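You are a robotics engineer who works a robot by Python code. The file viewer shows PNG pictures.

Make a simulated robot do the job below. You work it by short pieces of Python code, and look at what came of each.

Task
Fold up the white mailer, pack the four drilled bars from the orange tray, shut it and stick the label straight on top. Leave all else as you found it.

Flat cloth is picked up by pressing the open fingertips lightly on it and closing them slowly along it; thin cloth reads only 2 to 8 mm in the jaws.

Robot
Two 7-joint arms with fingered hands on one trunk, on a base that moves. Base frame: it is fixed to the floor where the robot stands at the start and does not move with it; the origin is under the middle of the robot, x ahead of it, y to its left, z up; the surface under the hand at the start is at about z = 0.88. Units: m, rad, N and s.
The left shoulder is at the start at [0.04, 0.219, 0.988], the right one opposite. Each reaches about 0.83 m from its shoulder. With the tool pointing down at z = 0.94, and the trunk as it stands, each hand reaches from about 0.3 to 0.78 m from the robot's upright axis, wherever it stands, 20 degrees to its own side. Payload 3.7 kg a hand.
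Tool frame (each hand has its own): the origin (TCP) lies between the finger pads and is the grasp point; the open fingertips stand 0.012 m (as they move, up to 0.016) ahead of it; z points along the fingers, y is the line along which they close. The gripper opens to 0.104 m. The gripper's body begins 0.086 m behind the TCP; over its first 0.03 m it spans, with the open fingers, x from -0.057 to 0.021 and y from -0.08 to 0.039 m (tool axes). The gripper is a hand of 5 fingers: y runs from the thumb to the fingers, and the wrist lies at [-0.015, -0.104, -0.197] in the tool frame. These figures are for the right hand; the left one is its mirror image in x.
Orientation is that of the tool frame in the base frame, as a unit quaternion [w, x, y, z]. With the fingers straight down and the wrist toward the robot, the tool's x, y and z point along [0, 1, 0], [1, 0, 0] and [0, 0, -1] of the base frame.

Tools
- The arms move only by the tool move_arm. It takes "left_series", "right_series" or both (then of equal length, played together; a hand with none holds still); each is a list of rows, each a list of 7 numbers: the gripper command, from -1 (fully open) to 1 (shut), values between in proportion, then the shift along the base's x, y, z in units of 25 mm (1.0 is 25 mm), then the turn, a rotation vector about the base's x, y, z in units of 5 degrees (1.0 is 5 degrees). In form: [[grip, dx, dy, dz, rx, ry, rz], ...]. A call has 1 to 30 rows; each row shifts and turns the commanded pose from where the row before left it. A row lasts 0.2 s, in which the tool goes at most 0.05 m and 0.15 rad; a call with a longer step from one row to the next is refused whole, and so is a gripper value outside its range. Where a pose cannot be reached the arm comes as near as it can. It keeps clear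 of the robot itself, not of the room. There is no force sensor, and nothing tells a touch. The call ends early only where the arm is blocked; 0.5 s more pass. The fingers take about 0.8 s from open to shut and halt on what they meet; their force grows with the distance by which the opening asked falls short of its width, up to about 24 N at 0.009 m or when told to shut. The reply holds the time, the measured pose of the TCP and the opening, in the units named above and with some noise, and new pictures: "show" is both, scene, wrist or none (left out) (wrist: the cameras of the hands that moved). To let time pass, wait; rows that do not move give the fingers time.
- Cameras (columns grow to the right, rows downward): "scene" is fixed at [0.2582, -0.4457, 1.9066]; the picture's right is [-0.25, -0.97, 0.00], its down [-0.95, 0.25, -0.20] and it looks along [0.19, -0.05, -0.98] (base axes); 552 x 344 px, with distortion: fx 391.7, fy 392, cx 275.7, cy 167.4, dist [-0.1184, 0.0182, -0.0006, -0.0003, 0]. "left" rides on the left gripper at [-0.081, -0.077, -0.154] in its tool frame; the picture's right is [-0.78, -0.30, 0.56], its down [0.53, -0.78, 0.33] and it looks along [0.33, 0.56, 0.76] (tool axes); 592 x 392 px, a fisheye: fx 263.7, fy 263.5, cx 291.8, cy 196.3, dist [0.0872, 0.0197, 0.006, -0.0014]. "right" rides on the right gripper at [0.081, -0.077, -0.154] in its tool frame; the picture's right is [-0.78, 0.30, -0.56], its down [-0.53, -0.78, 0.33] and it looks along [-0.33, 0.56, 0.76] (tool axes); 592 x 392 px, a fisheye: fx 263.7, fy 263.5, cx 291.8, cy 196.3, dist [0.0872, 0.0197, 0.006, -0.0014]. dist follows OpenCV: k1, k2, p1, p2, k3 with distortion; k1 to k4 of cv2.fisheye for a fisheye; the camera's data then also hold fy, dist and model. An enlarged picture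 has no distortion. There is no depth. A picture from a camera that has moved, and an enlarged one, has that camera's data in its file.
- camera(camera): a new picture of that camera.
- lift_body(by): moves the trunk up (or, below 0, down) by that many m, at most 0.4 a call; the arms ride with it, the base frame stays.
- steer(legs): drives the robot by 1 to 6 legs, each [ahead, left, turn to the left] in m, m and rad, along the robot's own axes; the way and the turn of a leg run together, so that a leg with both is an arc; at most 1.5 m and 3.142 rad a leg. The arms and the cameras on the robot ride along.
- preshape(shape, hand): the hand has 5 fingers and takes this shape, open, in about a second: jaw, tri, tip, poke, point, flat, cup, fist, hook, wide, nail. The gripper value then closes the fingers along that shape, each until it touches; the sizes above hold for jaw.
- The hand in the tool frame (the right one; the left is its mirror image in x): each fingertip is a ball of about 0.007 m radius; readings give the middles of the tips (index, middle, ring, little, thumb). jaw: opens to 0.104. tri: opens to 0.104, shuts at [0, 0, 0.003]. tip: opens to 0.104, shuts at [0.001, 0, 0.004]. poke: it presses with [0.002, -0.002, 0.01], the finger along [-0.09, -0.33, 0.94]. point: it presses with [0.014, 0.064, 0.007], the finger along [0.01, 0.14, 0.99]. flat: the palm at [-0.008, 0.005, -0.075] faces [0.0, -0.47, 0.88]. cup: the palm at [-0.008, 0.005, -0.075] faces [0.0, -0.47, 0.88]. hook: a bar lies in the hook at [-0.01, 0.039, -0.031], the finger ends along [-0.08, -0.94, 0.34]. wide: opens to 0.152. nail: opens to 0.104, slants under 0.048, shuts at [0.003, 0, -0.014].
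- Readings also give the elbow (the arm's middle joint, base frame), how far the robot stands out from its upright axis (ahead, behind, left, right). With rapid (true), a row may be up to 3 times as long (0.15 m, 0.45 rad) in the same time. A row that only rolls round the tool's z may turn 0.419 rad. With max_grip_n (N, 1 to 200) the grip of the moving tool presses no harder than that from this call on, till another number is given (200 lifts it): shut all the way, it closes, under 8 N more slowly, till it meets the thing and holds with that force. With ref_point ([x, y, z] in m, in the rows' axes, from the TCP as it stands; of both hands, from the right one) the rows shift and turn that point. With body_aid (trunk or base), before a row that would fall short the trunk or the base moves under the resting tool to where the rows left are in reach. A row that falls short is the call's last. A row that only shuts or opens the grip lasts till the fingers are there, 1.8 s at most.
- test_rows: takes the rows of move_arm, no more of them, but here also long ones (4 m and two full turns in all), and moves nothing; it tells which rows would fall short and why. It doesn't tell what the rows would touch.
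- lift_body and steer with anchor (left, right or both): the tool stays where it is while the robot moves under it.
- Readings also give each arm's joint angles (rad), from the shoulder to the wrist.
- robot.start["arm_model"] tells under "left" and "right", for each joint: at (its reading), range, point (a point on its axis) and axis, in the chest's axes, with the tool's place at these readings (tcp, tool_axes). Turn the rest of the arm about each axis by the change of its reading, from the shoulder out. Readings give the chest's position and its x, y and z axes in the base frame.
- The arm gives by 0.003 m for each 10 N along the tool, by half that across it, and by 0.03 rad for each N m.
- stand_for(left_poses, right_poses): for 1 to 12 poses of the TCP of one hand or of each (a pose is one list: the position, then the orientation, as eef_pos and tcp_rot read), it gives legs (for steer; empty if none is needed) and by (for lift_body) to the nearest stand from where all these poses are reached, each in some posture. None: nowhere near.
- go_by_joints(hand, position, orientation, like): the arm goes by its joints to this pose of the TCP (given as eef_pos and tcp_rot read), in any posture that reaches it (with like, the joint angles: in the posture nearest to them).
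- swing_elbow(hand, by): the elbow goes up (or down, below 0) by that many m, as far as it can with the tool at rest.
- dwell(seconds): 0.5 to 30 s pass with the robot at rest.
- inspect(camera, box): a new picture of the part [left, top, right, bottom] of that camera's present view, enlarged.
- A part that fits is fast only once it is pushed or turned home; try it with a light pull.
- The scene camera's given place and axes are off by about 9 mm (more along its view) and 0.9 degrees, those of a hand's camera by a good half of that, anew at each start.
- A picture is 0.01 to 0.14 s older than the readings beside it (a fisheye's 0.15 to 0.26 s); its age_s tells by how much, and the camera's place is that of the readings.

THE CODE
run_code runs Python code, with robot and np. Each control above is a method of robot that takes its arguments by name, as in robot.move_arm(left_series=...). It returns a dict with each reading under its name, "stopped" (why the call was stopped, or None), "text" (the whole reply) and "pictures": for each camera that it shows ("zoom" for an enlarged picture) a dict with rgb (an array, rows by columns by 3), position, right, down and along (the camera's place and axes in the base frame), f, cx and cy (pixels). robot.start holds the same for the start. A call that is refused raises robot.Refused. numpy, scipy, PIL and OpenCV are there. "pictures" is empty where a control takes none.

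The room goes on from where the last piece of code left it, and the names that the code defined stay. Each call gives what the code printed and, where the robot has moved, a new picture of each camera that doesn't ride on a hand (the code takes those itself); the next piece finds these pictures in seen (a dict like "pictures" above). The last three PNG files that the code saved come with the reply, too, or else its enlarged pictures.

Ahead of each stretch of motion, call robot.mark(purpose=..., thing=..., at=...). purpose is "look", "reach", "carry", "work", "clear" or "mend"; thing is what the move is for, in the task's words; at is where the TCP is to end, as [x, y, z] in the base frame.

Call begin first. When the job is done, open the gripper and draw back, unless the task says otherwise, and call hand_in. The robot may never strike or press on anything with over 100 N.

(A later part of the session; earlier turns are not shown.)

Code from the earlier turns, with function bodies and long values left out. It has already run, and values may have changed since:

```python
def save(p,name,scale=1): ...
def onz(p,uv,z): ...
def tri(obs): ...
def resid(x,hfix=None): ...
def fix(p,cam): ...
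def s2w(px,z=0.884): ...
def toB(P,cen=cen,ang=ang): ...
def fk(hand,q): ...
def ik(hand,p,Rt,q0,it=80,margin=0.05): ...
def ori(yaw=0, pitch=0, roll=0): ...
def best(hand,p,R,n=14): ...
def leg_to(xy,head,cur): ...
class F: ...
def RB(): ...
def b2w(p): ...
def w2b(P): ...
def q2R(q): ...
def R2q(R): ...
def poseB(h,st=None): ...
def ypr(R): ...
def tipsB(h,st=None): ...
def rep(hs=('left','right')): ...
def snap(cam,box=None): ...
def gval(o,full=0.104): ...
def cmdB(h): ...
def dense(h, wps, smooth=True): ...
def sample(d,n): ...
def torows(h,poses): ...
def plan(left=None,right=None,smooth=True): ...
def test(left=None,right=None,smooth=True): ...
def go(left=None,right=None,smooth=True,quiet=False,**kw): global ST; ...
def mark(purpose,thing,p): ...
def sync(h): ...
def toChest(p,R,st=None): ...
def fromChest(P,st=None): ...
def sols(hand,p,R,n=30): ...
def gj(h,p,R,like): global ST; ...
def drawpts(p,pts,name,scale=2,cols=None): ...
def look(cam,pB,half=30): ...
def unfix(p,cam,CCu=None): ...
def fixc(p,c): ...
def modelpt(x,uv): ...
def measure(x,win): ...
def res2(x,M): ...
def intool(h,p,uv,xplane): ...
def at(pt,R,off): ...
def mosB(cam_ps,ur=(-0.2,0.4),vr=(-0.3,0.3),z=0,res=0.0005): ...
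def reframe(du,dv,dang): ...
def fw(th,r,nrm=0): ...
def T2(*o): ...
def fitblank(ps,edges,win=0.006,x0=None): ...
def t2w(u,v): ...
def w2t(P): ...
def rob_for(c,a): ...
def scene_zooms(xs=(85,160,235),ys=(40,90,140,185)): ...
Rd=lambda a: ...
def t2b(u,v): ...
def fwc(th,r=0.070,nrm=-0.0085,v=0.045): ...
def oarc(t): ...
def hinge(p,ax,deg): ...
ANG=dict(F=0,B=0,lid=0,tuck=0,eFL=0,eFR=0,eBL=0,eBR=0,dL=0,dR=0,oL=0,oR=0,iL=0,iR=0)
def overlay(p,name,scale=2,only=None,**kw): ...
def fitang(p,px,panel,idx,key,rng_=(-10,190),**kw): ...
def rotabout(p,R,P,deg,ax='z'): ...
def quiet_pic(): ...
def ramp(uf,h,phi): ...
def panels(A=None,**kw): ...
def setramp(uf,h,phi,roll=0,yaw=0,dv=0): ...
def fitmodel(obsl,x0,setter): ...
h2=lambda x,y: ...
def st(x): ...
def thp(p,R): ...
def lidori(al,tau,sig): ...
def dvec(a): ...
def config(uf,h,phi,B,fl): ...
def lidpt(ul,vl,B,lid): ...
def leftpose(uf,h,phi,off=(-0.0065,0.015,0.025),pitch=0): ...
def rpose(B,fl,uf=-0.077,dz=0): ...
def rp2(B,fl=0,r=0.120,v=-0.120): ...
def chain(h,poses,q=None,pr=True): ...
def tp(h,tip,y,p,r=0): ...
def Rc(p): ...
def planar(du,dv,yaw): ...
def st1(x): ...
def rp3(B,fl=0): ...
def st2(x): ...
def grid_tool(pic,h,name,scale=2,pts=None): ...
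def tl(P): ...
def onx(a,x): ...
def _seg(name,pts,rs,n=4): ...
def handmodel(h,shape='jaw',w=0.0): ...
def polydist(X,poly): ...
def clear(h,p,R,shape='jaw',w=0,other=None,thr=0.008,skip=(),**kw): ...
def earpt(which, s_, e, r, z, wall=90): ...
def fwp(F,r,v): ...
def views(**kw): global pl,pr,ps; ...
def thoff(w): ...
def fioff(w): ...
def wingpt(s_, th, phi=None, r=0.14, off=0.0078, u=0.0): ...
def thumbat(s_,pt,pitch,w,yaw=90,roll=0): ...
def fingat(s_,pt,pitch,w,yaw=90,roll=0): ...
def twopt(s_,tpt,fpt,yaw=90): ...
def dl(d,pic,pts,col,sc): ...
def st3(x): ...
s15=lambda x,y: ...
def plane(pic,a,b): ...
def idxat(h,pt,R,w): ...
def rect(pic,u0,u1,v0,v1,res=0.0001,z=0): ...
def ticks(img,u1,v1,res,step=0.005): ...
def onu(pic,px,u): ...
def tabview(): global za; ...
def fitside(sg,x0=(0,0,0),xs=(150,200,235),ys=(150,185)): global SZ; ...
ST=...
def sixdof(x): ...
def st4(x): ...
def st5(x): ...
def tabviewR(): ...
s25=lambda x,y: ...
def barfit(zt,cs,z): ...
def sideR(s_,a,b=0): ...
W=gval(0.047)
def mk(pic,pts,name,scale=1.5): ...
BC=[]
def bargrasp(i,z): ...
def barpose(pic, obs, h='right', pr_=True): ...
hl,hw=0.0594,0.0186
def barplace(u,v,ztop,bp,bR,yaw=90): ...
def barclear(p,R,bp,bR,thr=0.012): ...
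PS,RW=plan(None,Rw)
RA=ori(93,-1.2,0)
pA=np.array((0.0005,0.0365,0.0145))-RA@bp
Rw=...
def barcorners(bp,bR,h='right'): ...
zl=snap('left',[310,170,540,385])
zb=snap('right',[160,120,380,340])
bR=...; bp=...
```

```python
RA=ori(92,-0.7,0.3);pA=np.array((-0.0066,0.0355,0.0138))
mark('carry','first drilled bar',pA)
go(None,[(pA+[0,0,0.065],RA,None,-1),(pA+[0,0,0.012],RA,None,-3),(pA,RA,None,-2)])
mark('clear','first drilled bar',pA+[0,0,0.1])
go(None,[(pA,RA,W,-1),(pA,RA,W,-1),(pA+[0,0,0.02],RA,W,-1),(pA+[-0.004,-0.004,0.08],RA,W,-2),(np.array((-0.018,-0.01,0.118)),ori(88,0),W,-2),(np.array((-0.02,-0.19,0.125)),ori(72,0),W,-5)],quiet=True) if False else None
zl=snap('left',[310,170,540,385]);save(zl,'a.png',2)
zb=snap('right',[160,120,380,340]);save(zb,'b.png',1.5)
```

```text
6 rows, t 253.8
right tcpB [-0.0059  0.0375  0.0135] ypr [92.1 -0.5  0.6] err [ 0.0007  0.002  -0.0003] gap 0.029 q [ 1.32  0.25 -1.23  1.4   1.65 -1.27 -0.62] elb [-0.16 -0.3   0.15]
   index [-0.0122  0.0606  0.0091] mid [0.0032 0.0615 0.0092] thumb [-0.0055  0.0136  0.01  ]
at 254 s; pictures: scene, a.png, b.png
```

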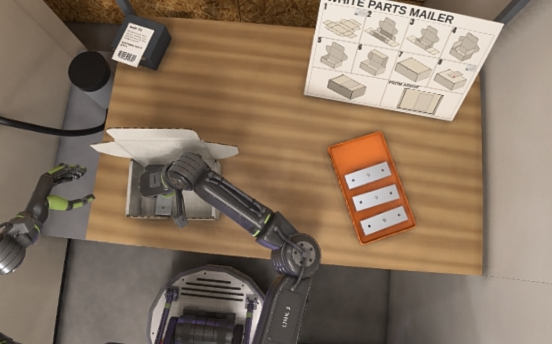

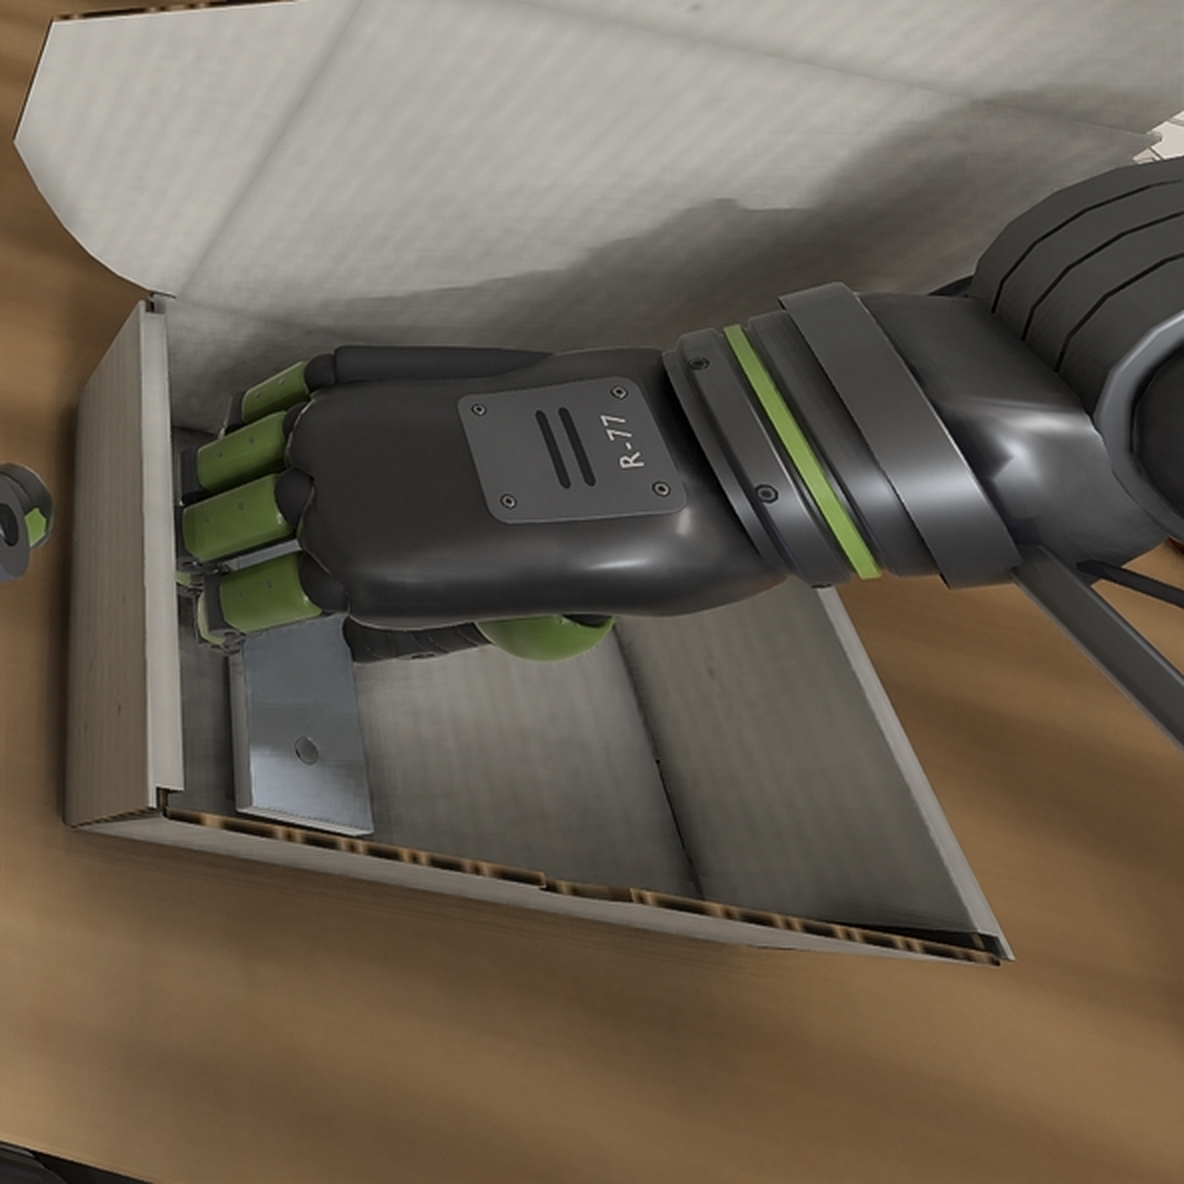

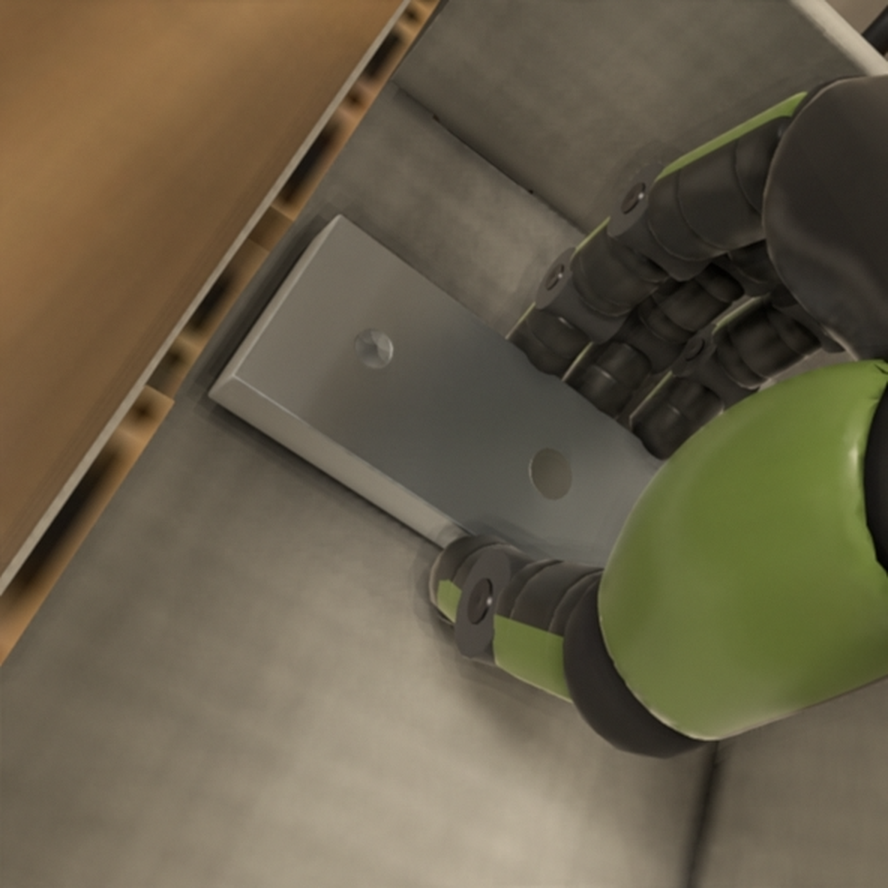

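```python
def release_and_reach(i,pA,RA,name_done,name_next):
    mark('clear',name_done,pA+[0,0,0.1])
    up=np.array((-0.016,pA[1]-0.02,0.112))
    go(None,[(pA,RA,W,-1),(pA,RA,W,-1),(pA+[0,0,0.012],RA,W,-1),(pA*[1,1,0]+[-0.002,0,0.07],RA,W,-2)],quiet=True)
def reachpath(i,pA):
    p,R=bargrasp(i,0.0118);p=p-0.001*R[:,0]+[0,-0.002,0];y=BC[i][1]
    return [(np.array((-0.014,pA[1]-0.012,0.108)),ori(90,0),W,-2),(np.array((-0.022,-0.17,0.125)),ori(74,0),W,0.042),(np.array(((p[0]-0.022)/2,-0.35,0.11)),ori(44,0),W,0.042),(p+[-0.003,0.012,0.062],ori(y+2,1),W,0.042),(p+[0,0,0.02],R,W,-2),(p,R,W,-2),(p,R,W,-1)]
def relpath(pA,RA): return [(pA,RA,W,-1),(pA,RA,W,-1),(pA+[0,0,0.012],RA,W,-1),(pA*[1,1,0]+[-0.002,0,0.07],RA,W,-2)]
Rw=relpath(pA,RA)+reachpath(1,pA)
PS,RW=plan(None,Rw)
for b in PS['right']: print(b[0],clear('right',b[0],b[1],'jaw',0.047,thr=0.01))
r=test(None,Rw)
```

```text
[-0.0066  0.0355  0.0138] index/base:2(z9) middle/base:2(z9) ring/base:6(z13) thumb/base:3(z11) middle/table:4(z9)
[-0.0066  0.0355  0.0138] index/base:2(z9) middle/base:2(z9) ring/base:6(z13) thumb/base:3(z11) middle/table:4(z9)
[-0.0066  0.0355  0.0227] 
[-0.007   0.0355  0.0404] 
[-0.0081  0.0355  0.0629] 
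[-0.0099  0.0341  0.0836] 
[-0.0128  0.0277  0.1028] 
[-0.0151  0.0159  0.1111] 
[-0.0173 -0.0137  0.1164] 
[-0.0193 -0.0565  0.1205] 
[-0.021  -0.1051  0.1234] 
[-0.0219 -0.1519  0.1248] 
[-0.0211 -0.1918  0.1247] 
[-0.0158 -0.2305  0.1228] 
[-0.0074 -0.2691  0.1196] 
[ 0.0024 -0.3075  0.1154] 
[ 0.0117 -0.3454  0.1106] 
[ 0.0213 -0.3872  0.1042] 
[ 0.0324 -0.4323  0.0946] 
[ 0.0415 -0.468   0.0826] 
[ 0.0453 -0.483   0.0681] 
[ 0.047  -0.4899  0.0462] 
[ 0.0475 -0.4919  0.0291] 
[ 0.0475 -0.4919  0.017 ] thumb/table:8(z13)
[ 0.0475 -0.4919  0.0118] thumb/table:3(z8)
[ 0.0475 -0.4919  0.0118] thumb/table:3(z8)
26 rows: every row is in reach
right fingertips at the last pose, as now bent (base frame): [[0.397, -0.724, 0.891], [0.397, -0.74, 0.891], [0.398, -0.756, 0.895], [0.396, -0.772, 0.907], [0.351, -0.731, 0.891]]
at 254 s; pictures: scene
```

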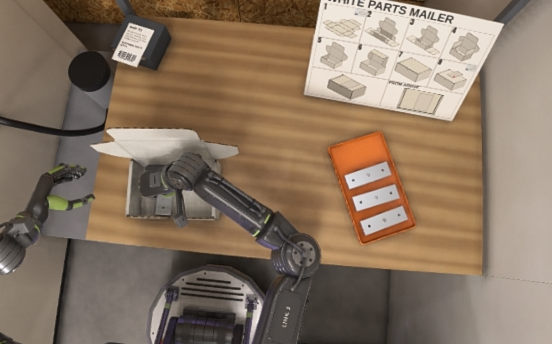

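```python
def nextbar(i,pA,RA,done,nxt):
    rp=reachpath(i,pA)
    mark('clear',done,rp[0][0]);go(None,relpath(pA,RA)+rp[:1],quiet=True)
    mark('reach',nxt,rp[-1][0]);go(None,rp[1:])
    print(np.array(ST['right_fingertips']).round(4))
    z=look('right',rp[-1][0],60);save(z,'a.png',1.2)
    zl=snap('left',[310,210,540,385]);save(zl,'b.png',1.5);return z,zl
z,zl=nextbar(1,pA,RA,'first drilled bar','second drilled bar in the orange tray')
```

```text
18 rows, t 260.0
right tcpB [ 0.0477 -0.491   0.0129] ypr [19.1  1.   0.5] err [0.0002 0.001  0.0011] gap 0.0473 q [ 1.2   1.14 -1.05  1.21  1.64 -1.08 -0.45] elb [-0.34 -0.5   0.18]
   index [ 0.0753 -0.4751  0.0097] mid [ 0.0804 -0.4916  0.0089] thumb [ 0.0181 -0.5015  0.0088]
[[ 0.0059  0.0312  0.0038]
 [-0.0113  0.0307  0.0044]
 [-0.0272  0.0304 -0.0002]
 [-0.0422  0.0326 -0.0119]
 [-0.0003 -0.0315  0.0036]]
at 260 s; pictures: scene, a.png, b.png
```

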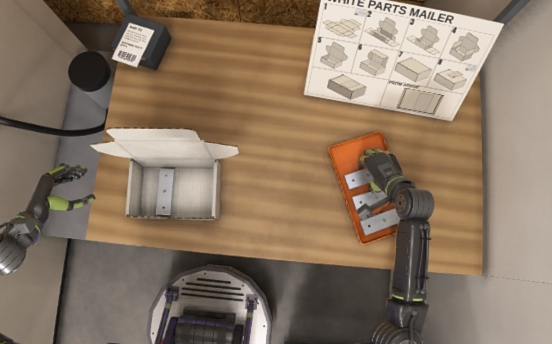

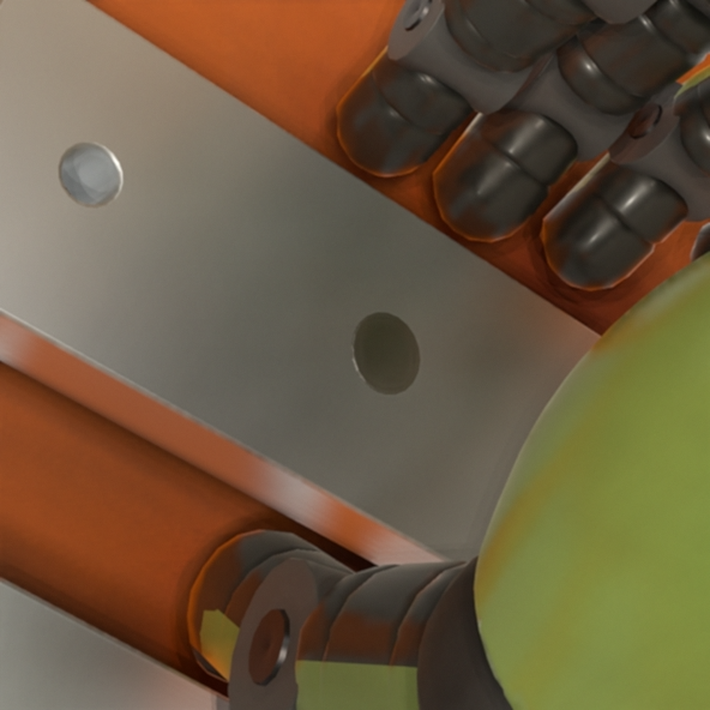

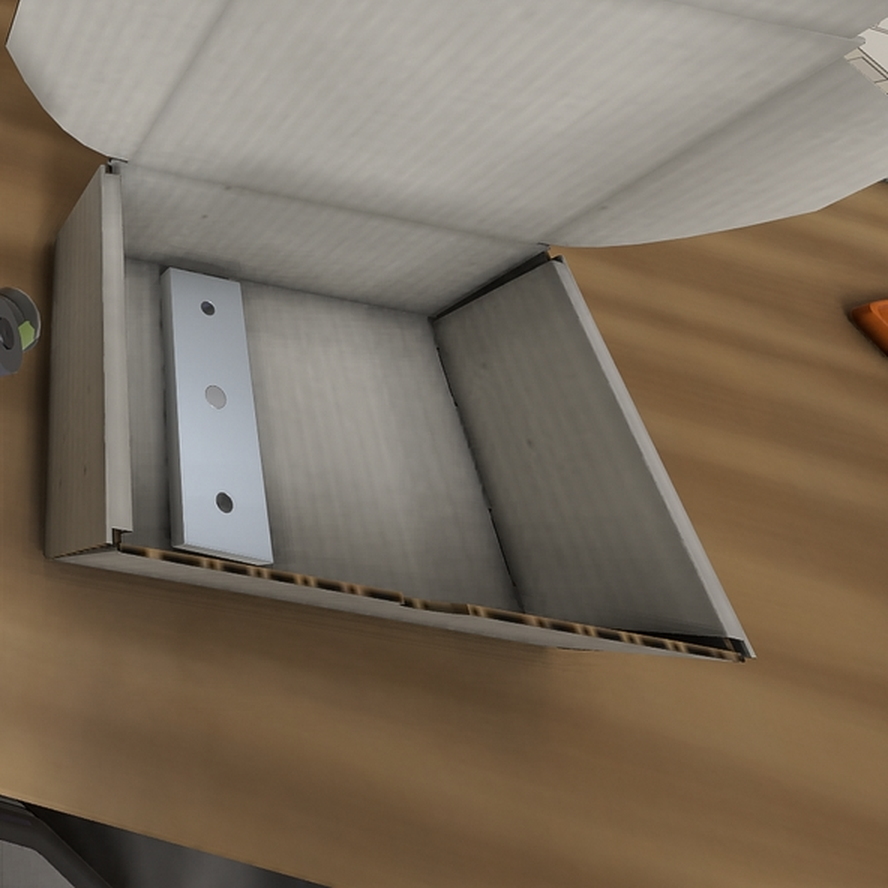

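```python
X=np.array([w2b(onz(zl,s15(*c),0.882+0.014)[0]) for c in [(170,267),(240,281),(273,562),(184,545)]]);print(X,X.mean(0))
def carry(name,v,ztop):
    global pA,RA
    p,R,g=cmdB('right');y=ypr(R)[0]
    RA=ori(92,-0.7,0.3);pA=np.array((-0.006,v,ztop))
    mark('carry',name,pA)
    G=gval(0.02)
    Rw=[(p,R,gval(0.036),-1),(p,R,G,-1),(p,R,G,-2),(p+[0,0,0.012],R,G,-1),(p+[-0.003,0.012,0.06],ori(y+2,1),G,-2),(np.array(((p[0]-0.02)/2,-0.35,0.118)),ori(44,0),G,0.038),(np.array((-0.018,-0.19,0.128)),ori(76,0),G,0.038),(np.array((-0.014,v-0.045,0.127)),RA,G,0.036),(np.array((-0.009,v-0.006,0.118)),RA,G,-2),(np.array((-0.006,v,0.10)),RA,G,-2)]
    PS,RW=plan(None,Rw)
    for b in PS['right']:
        c=clear('right',b[0],b[1],'jaw',0.033,thr=0.008,skip=('base',));d=barclear(b[0],b[1],bp,bR)
        if (c and 'table' not in c) or d: print(b[0],c,d)
    go(None,Rw);print(np.array(ST['right_fingertips']).round(4))
    zl=snap('left',[310,170,540,385]);mk(zl,barcorners(bp,bR),'a.png',1.5)
    zb=snap('right',[160,120,380,340]);mk(zb,barcorners(bp,bR),'b.png',1.5);return zl,zb
zl,zb=carry('second drilled bar',-0.0345,0.0135)
```

```text
[[ 0.0579  0.0535  0.014 ]
 [ 0.0576  0.016   0.014 ]
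 [-0.0619  0.02    0.014 ]
 [-0.0614  0.0573  0.014 ]] [-0.0019  0.0367  0.014 ]
[-0.006  -0.0345  0.1   ]  {'lid': np.float64(10.2)}
23 rows, t 265.5
right tcpB [-0.0072 -0.0338  0.1008] ypr [92.1 -0.6  0.5] err [-0.0012  0.0007  0.0008] gap 0.0299 q [ 1.43  0.4  -1.11  1.47  1.78 -1.45 -0.63] elb [-0.17 -0.34  0.19]
   index [-0.0132 -0.0113  0.097 ] mid [ 0.0029 -0.011   0.0965] thumb [-0.0066 -0.0582  0.0981]
[[ 0.0051  0.0227  0.0036]
 [-0.011   0.0225  0.004 ]
 [-0.0277  0.0232  0.0009]
 [-0.0428  0.02   -0.012 ]
 [ 0.0002 -0.0244  0.003 ]]
at 266 s; pictures: scene, a.png, b.png
```

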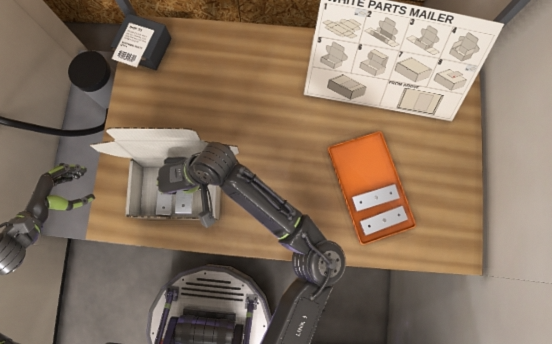

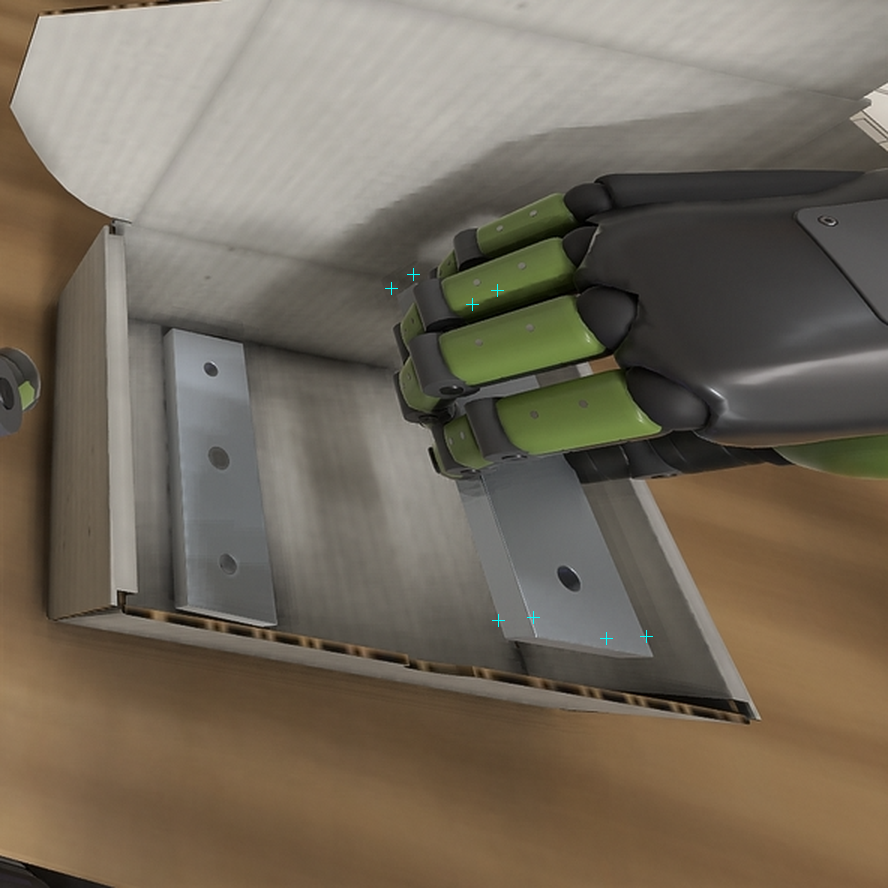

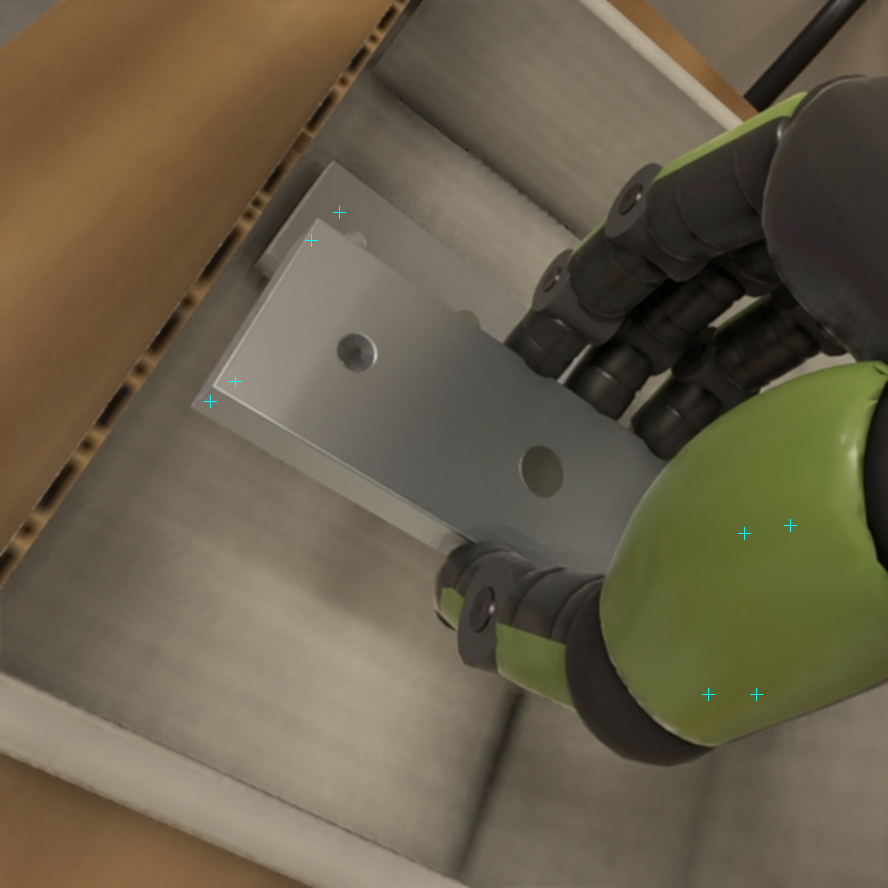

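```python
X2=np.array([w2b(onz(zl,s15(*c),0.882+0.1005)[0]) for c in [(536,638),(652,657),(415,285)]]);print(X2)
pcur=poseB('right')[0];off=X2[:2,0].mean()+hl-pcur[0];print('offset',off)
def lower(name,u,v,z,yaw=92):
    global pA,RA
    RA=ori(yaw,-0.7,0.3);pA=np.array((u,v,z));mark('carry',name,pA)
    go(None,[(np.array((u,v,0.08)),RA,None,-1),(pA+[0,0,0.012],RA,None,-3),(pA,RA,None,-2)])
uu=float(np.clip(-0.001-off,-0.008,-0.002));print(uu,clear('right',np.array((uu,-0.0345,0.0135)),RA,'jaw',0.047,thr=0.012))
lower('second drilled bar',uu,-0.0345,0.0128)
zb=snap('right',[160,120,380,340]);save(zb,'b.png',1.2)
zl=snap('left',[310,170,540,385]);save(zl,'a.png',1.5)
```

```text
[[-0.064  -0.0129  0.1005]
 [-0.0636 -0.0506  0.1005]
 [ 0.055  -0.013   0.1005]]
offset 0.002829132085389917
-0.003829132085389917 index/base:1(z9) middle/base:1(z9) ring/base:5(z13) thumb/base:3(z11) thumb/iR:10(z68) middle/table:4(z9)
6 rows, t 267.0
right tcpB [-0.0041 -0.0333  0.0138] ypr [92.1 -0.5  0.5] err [-0.0002  0.0012  0.001 ] gap 0.0302 q [ 1.29  0.42 -1.18  1.48  1.7  -1.32 -0.71] elb [-0.18 -0.35  0.15]
   index [-0.01   -0.0108  0.01  ] mid [ 0.0071 -0.0103  0.0093] thumb [-0.0018 -0.0573  0.0109]
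at 267 s; pictures: scene, b.png, a.png
```

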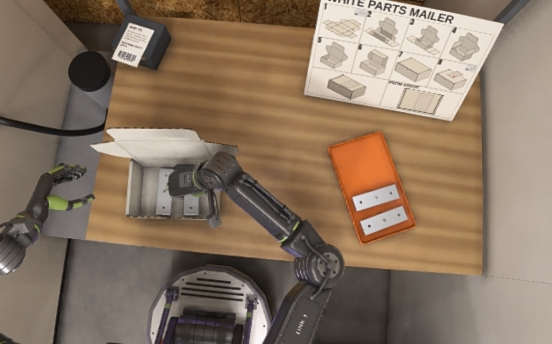

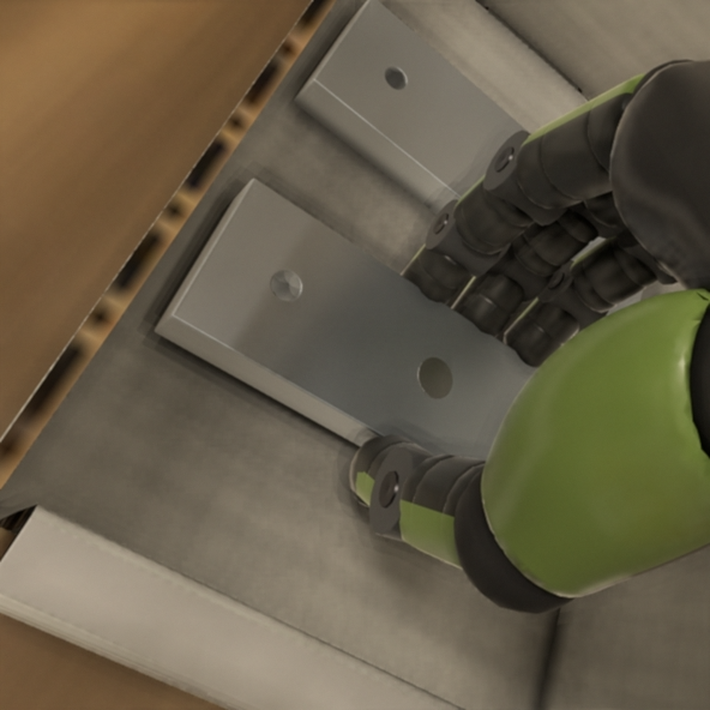

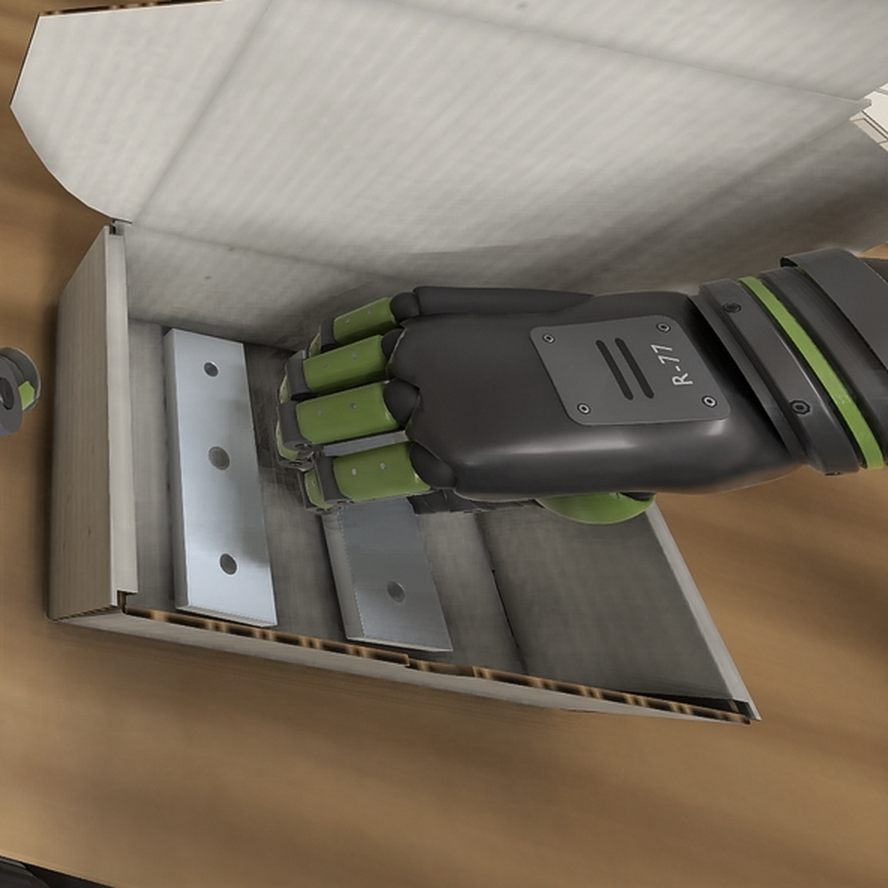

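```python
z,zl=nextbar(2,pA,RA,'second drilled bar','third drilled bar in the orange tray')
```

```text
17 rows, t 272.9
right tcpB [-0.0129 -0.5107  0.0137] ypr [17.2  0.7  0.1] err [-0.0015  0.0003  0.0019] gap 0.0481 q [ 1.08  1.35 -1.02  1.42  1.71 -1.01 -0.41] elb [-0.4  -0.52  0.2 ]
   index [ 0.0144 -0.4961  0.0105] mid [ 0.0193 -0.5127  0.0113] thumb [-0.044  -0.5207  0.011 ]
[[ 0.0059  0.0303  0.0036]
 [-0.0114  0.0301  0.0028]
 [-0.0276  0.0307  0.0003]
 [-0.0422  0.0329 -0.0126]
 [-0.0004 -0.0327  0.0023]]
at 273 s; pictures: scene, a.png, b.png
```

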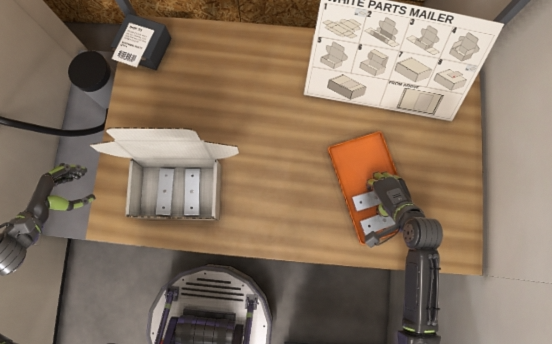

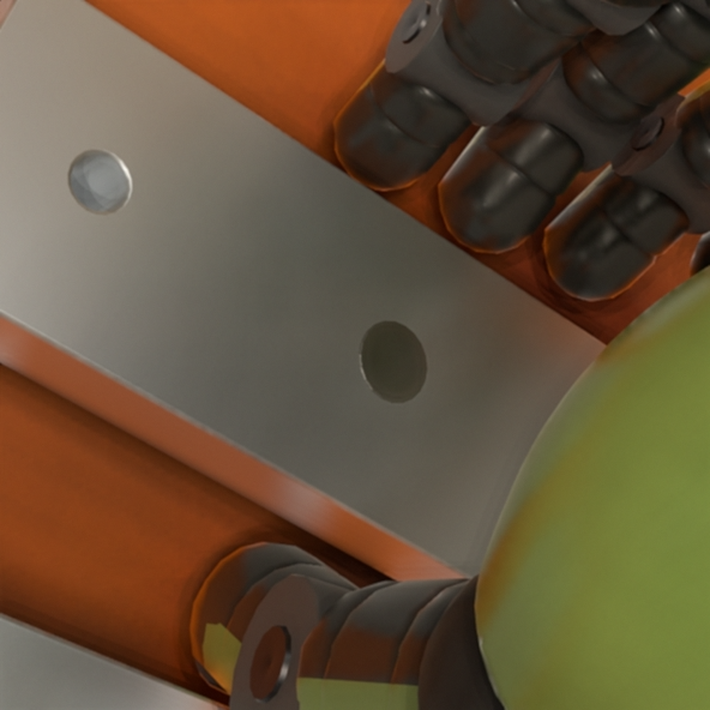

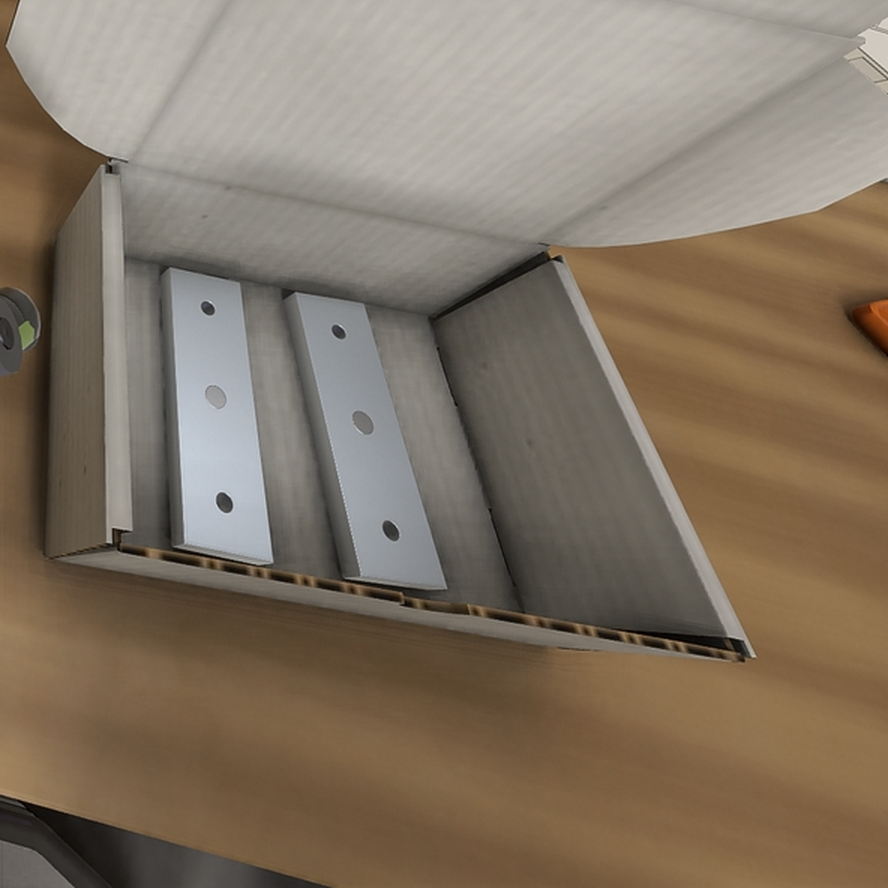

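```python
X=np.array([w2b(onz(zl,s15(*c),0.882+0.014)[0]) for c in [(297,292),(364,304),(447,588),(360,576)]]);print(X,X.mean(0))
def carry(name,v,ztop,dy=0):
    global pA,RA
    p,R,g=cmdB('right');y=ypr(R)[0];p=p+dy*R[:,1]
    RA=ori(92,-0.7,0.3);pA=np.array((-0.005,v,ztop))
    mark('carry',name,pA)
    G=gval(0.02)
    Rw=[(p,R,gval(0.036),-1),(p,R,G,-1),(p,R,G,-2),(p+[0,0,0.012],R,G,-1),(p+[-0.003,0.012,0.06],ori(y+2,1),G,-2),(np.array(((p[0]-0.02)/2,-0.35,0.118)),ori(44,0),G,0.038),(np.array((-0.018,-0.19,0.128)),ori(76,0),G,0.038),(np.array((-0.014,v-0.045,0.127)),RA,G,0.036),(np.array((-0.009,v-0.006,0.118)),RA,G,-2),(np.array((-0.005,v,0.10)),RA,G,-2)]
    go(None,Rw);print(np.array(ST['right_fingertips']).round(4))
    zl=snap('left',[310,170,540,385]);mk(zl,barcorners(bp,bR),'a.png',1.5)
    zb=snap('right',[160,120,380,340]);mk(zb,barcorners(bp,bR),'b.png',1.5);return zl,zb
bp=np.array((-0.004,0.0005,0.0002))
zl,zb=carry('third drilled bar',0.0352,0.027,0.002)
```

```text
[[ 0.0572 -0.0133  0.014 ]
 [ 0.0576 -0.05    0.014 ]
 [-0.0611 -0.0532  0.014 ]
 [-0.0622 -0.0155  0.014 ]] [-0.0021 -0.033   0.014 ]
25 rows, t 279.1
right tcpB [-0.0066  0.039   0.1001] ypr [91.9 -0.6  0.5] err [-0.0016  0.0038  0.0001] gap 0.0287 q [ 1.46  0.22 -1.15  1.38  1.72 -1.4  -0.55] elb [-0.15 -0.29  0.2 ]
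   index [-0.0142  0.0614  0.0959] mid [0.0038 0.0623 0.0955] thumb [-0.0045  0.0136  0.0972]
[[ 0.0069  0.0227  0.004 ]
 [-0.0111  0.023   0.0042]
 [-0.0273  0.0218  0.0005]
 [-0.0421  0.0198 -0.0126]
 [-0.0013 -0.0254  0.0032]]
at 279 s; pictures: scene, a.png, b.png
```

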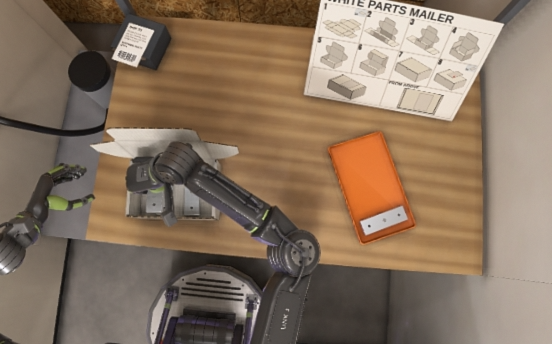

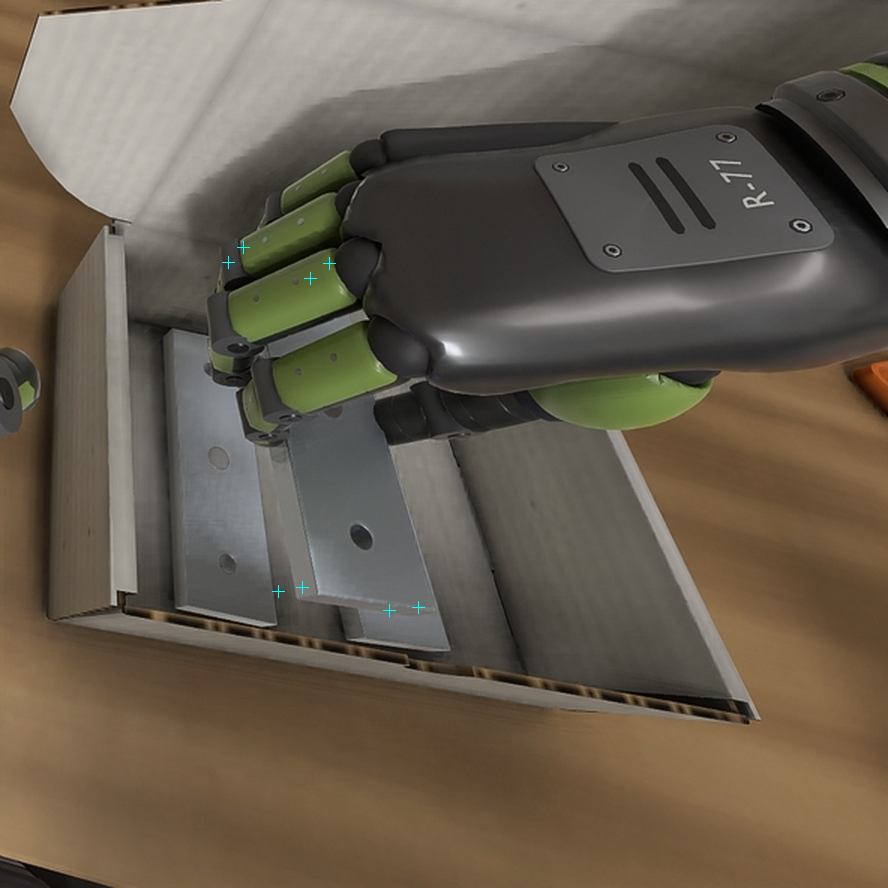

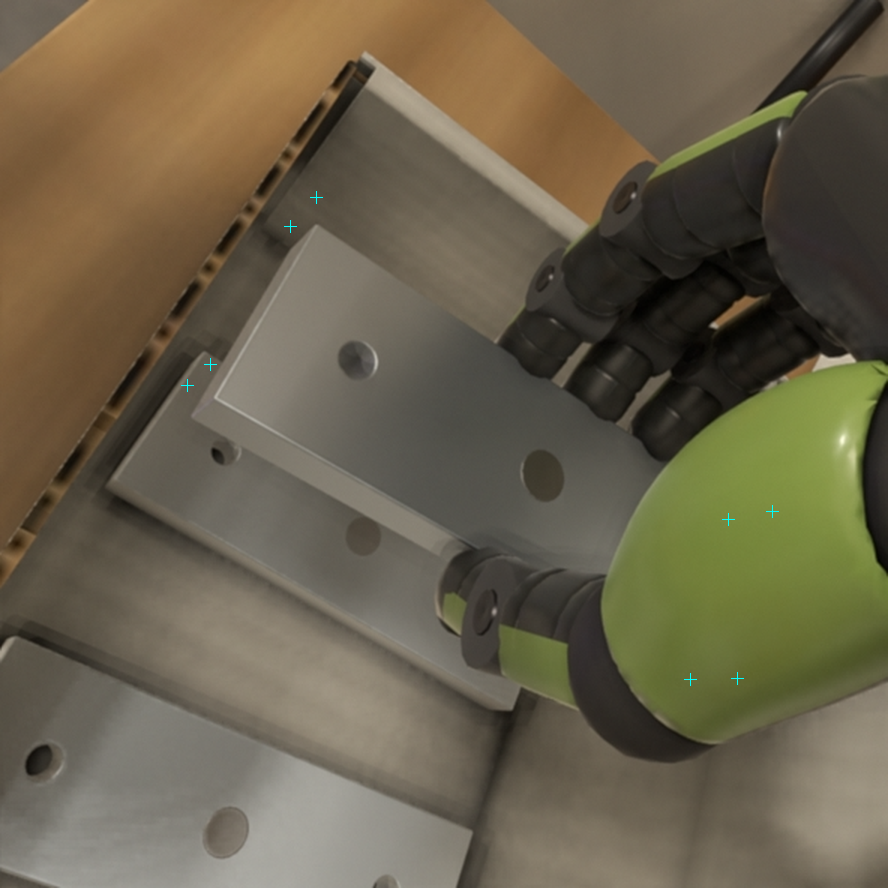

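```python
X2=np.array([w2b(onz(zl,s15(*c),0.882+0.1)[0]) for c in [(318,596),(436,612)]]);print(X2)
c=X2.mean(0)+[hl,0,0];print(c,np.degrees(np.arctan2(*(X2[1]-X2[0])[:2]*[1,-1])))
uu=float(np.clip(-0.005+(-0.0015-c[0]),-0.008,-0.002));vv=0.0352+float(np.clip(0.0385-c[1],-0.003,0.003));print(uu,vv)
lower('third drilled bar',uu,vv,0.0272,91)
zb=snap('right',[160,120,380,340]);save(zb,'b.png',1.2)
zl=snap('left',[310,170,540,385]);save(zl,'a.png',1.5)
```

```text
[[-0.0636  0.0537  0.1   ]
 [-0.0624  0.0158  0.1   ]]
[-0.0036  0.0347  0.1   ] 1.95073801872977
-0.002902097082588499 0.038200000000000005
6 rows, t 280.8
right tcpB [-0.0041  0.04    0.0279] ypr [91.3 -0.8  0.6] err [-0.0012  0.0018  0.0007] gap 0.0287 q [ 1.36  0.24 -1.23  1.39  1.66 -1.28 -0.6 ] elb [-0.16 -0.29  0.16]
   index [-0.0116  0.0624  0.0237] mid [0.0064 0.0631 0.0233] thumb [-0.0026  0.0157  0.0246]
at 281 s; pictures: scene, b.png, a.png
```

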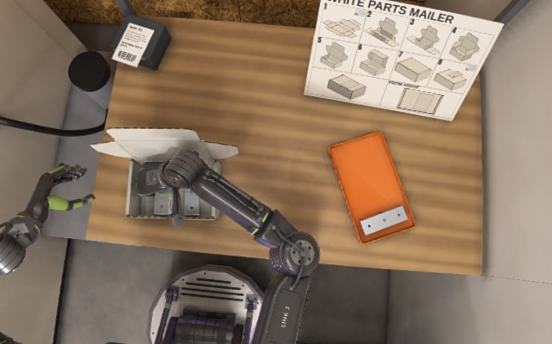

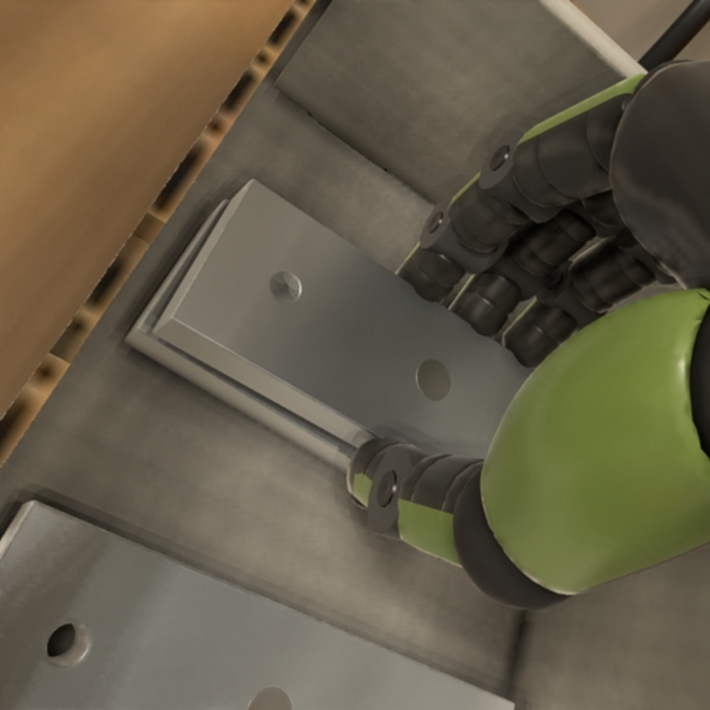

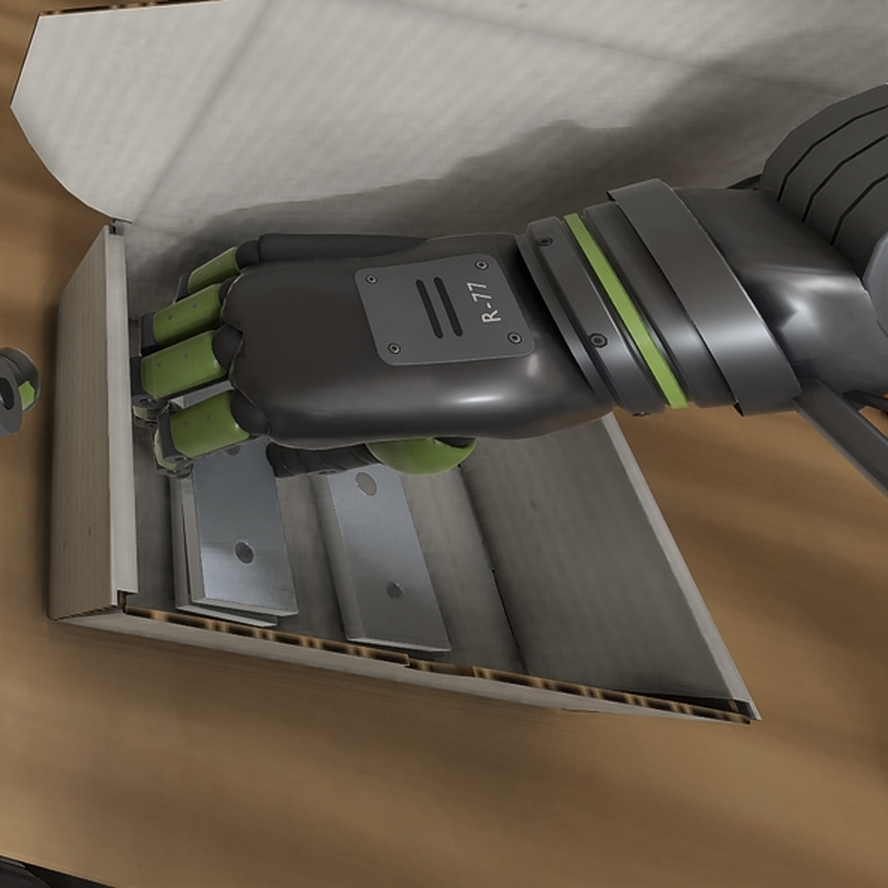

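```python
pA=pA+[0,0,-0.0018]
def relpath(pA,RA): return [(pA,RA,None,-1),(pA,RA,W,-1),(pA,RA,W,-1),(pA+[0,0,0.012],RA,W,-1),(pA*[1,1,0]+[-0.002,0,0.075],RA,W,-2)]
BC[3]=(BC[3][0]+0.0012*ori(BC[3][1])[:,1],BC[3][1])
z,zl=nextbar(3,pA,RA,'third drilled bar','fourth drilled bar in the orange tray')
```

```text
19 rows, t 287.3
right tcpB [-0.0712 -0.5296  0.015 ] ypr [19.9  0.9  0.2] err [-0.0022  0.0003  0.0032] gap 0.047 q [ 1.03  1.54 -1.07  1.52  1.89 -0.96 -0.56] elb [-0.46 -0.53  0.22]
   index [-0.0443 -0.5133  0.0119] mid [-0.0385 -0.53    0.0118] thumb [-0.0997 -0.5404  0.0109]
[[ 0.0062  0.0308  0.0036]
 [-0.0115  0.0305  0.0036]
 [-0.0267  0.0318  0.0008]
 [-0.0417  0.0338 -0.0118]
 [-0.0005 -0.0306  0.0036]]
at 287 s; pictures: scene, a.png, b.png
```

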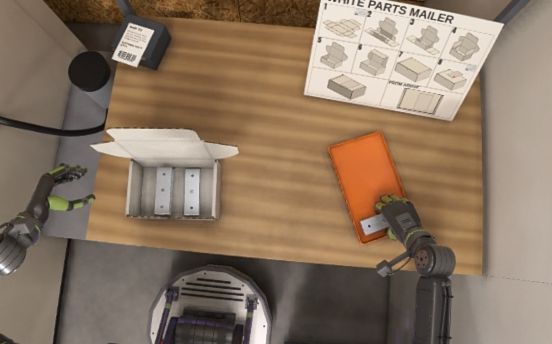

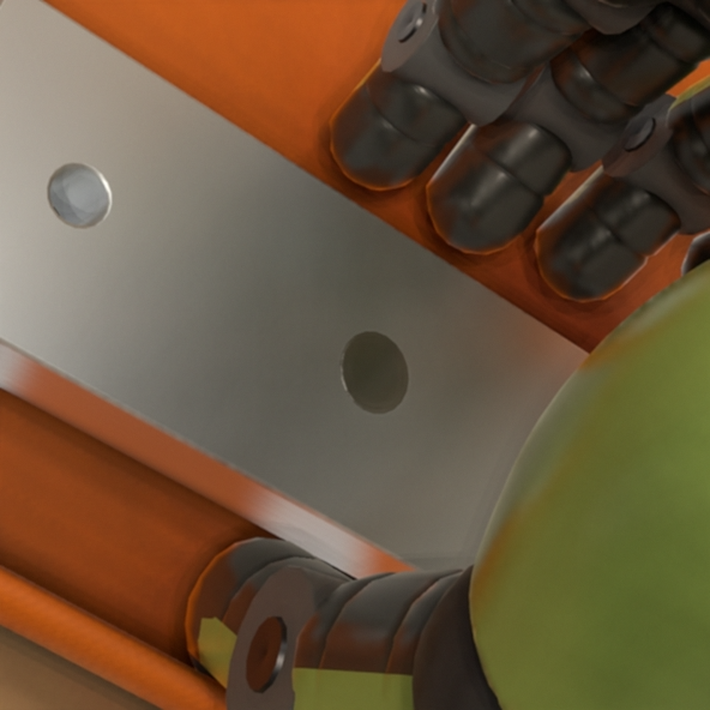

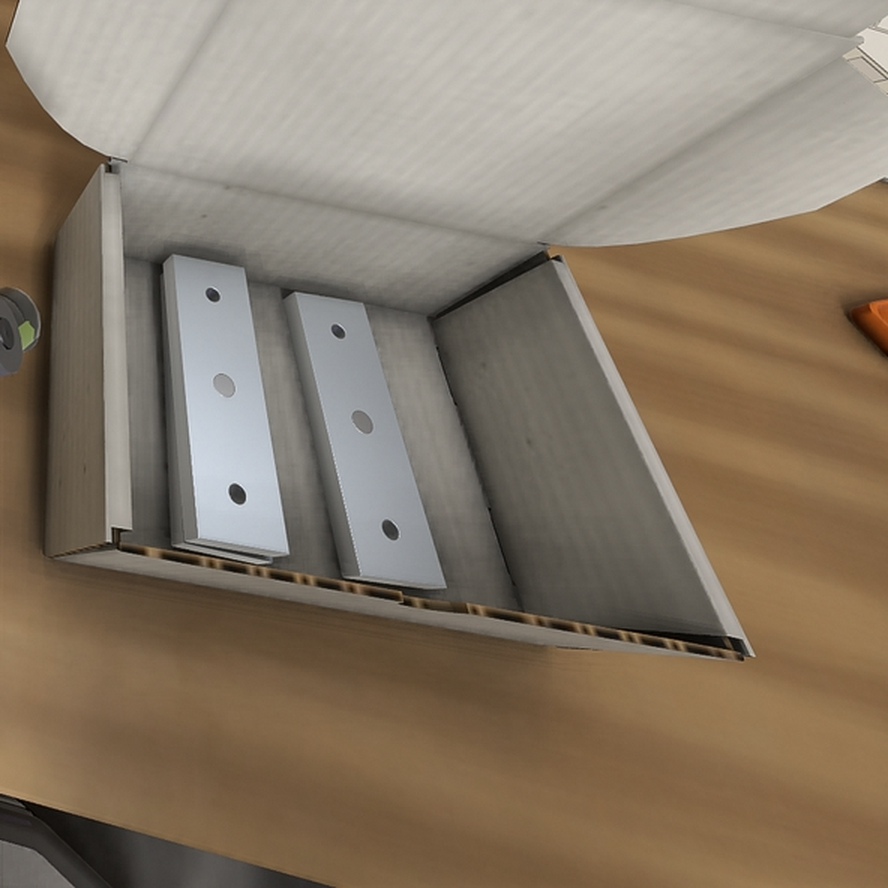

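```python
def carry4(name,v):
    p,R,g=cmdB('right');y=ypr(R)[0];p=p+[0,0,-0.001]
    RA=ori(92.5,-0.7,0.3)
    mark('carry',name,np.array((-0.005,v,0.026)))
    G=gval(0.02)
    Rw=[(p,R,gval(0.036),-1),(p,R,G,-1),(p,R,G,-2),(p+[0,0,0.012],R,G,-1),(p+[0.001,0.012,0.06],ori(y+2,1),G,-2),(np.array((-0.04,-0.36,0.118)),ori(44,0),G,0.038),(np.array((-0.02,-0.19,0.128)),ori(76,0),G,0.038),(np.array((-0.014,v-0.045,0.127)),RA,G,0.036),(np.array((-0.009,v-0.006,0.118)),RA,G,-2),(np.array((-0.005,v,0.10)),RA,G,-2)]
    go(None,Rw);print(np.array(ST['right_fingertips']).round(4))
    zl=snap('left',[310,170,540,385]);mk(zl,barcorners(bp,bR),'a.png',1.5)
    zb=snap('right',[160,120,380,340]);mk(zb,barcorners(bp,bR),'b.png',1.5);return zl,zb
zl,zb=carry4('fourth drilled bar',-0.0338)
```

```text
24 rows, t 293.9
right tcpB [-0.0057 -0.032   0.1003] ypr [92.4 -0.8  0.4] err [-0.0007  0.0018  0.0003] gap 0.0314 q [ 1.44  0.39 -1.12  1.45  1.79 -1.45 -0.64] elb [-0.17 -0.34  0.19]
   index [-0.0116 -0.0093  0.0962] mid [ 0.0044 -0.0082  0.0969] thumb [-0.0036 -0.0552  0.0972]
[[ 0.0049  0.023   0.0038]
 [-0.0112  0.0234  0.003 ]
 [-0.0279  0.0221  0.0003]
 [-0.0412  0.0211 -0.0114]
 [-0.0012 -0.0232  0.0034]]
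at 294 s; pictures: scene, a.png, b.png
```

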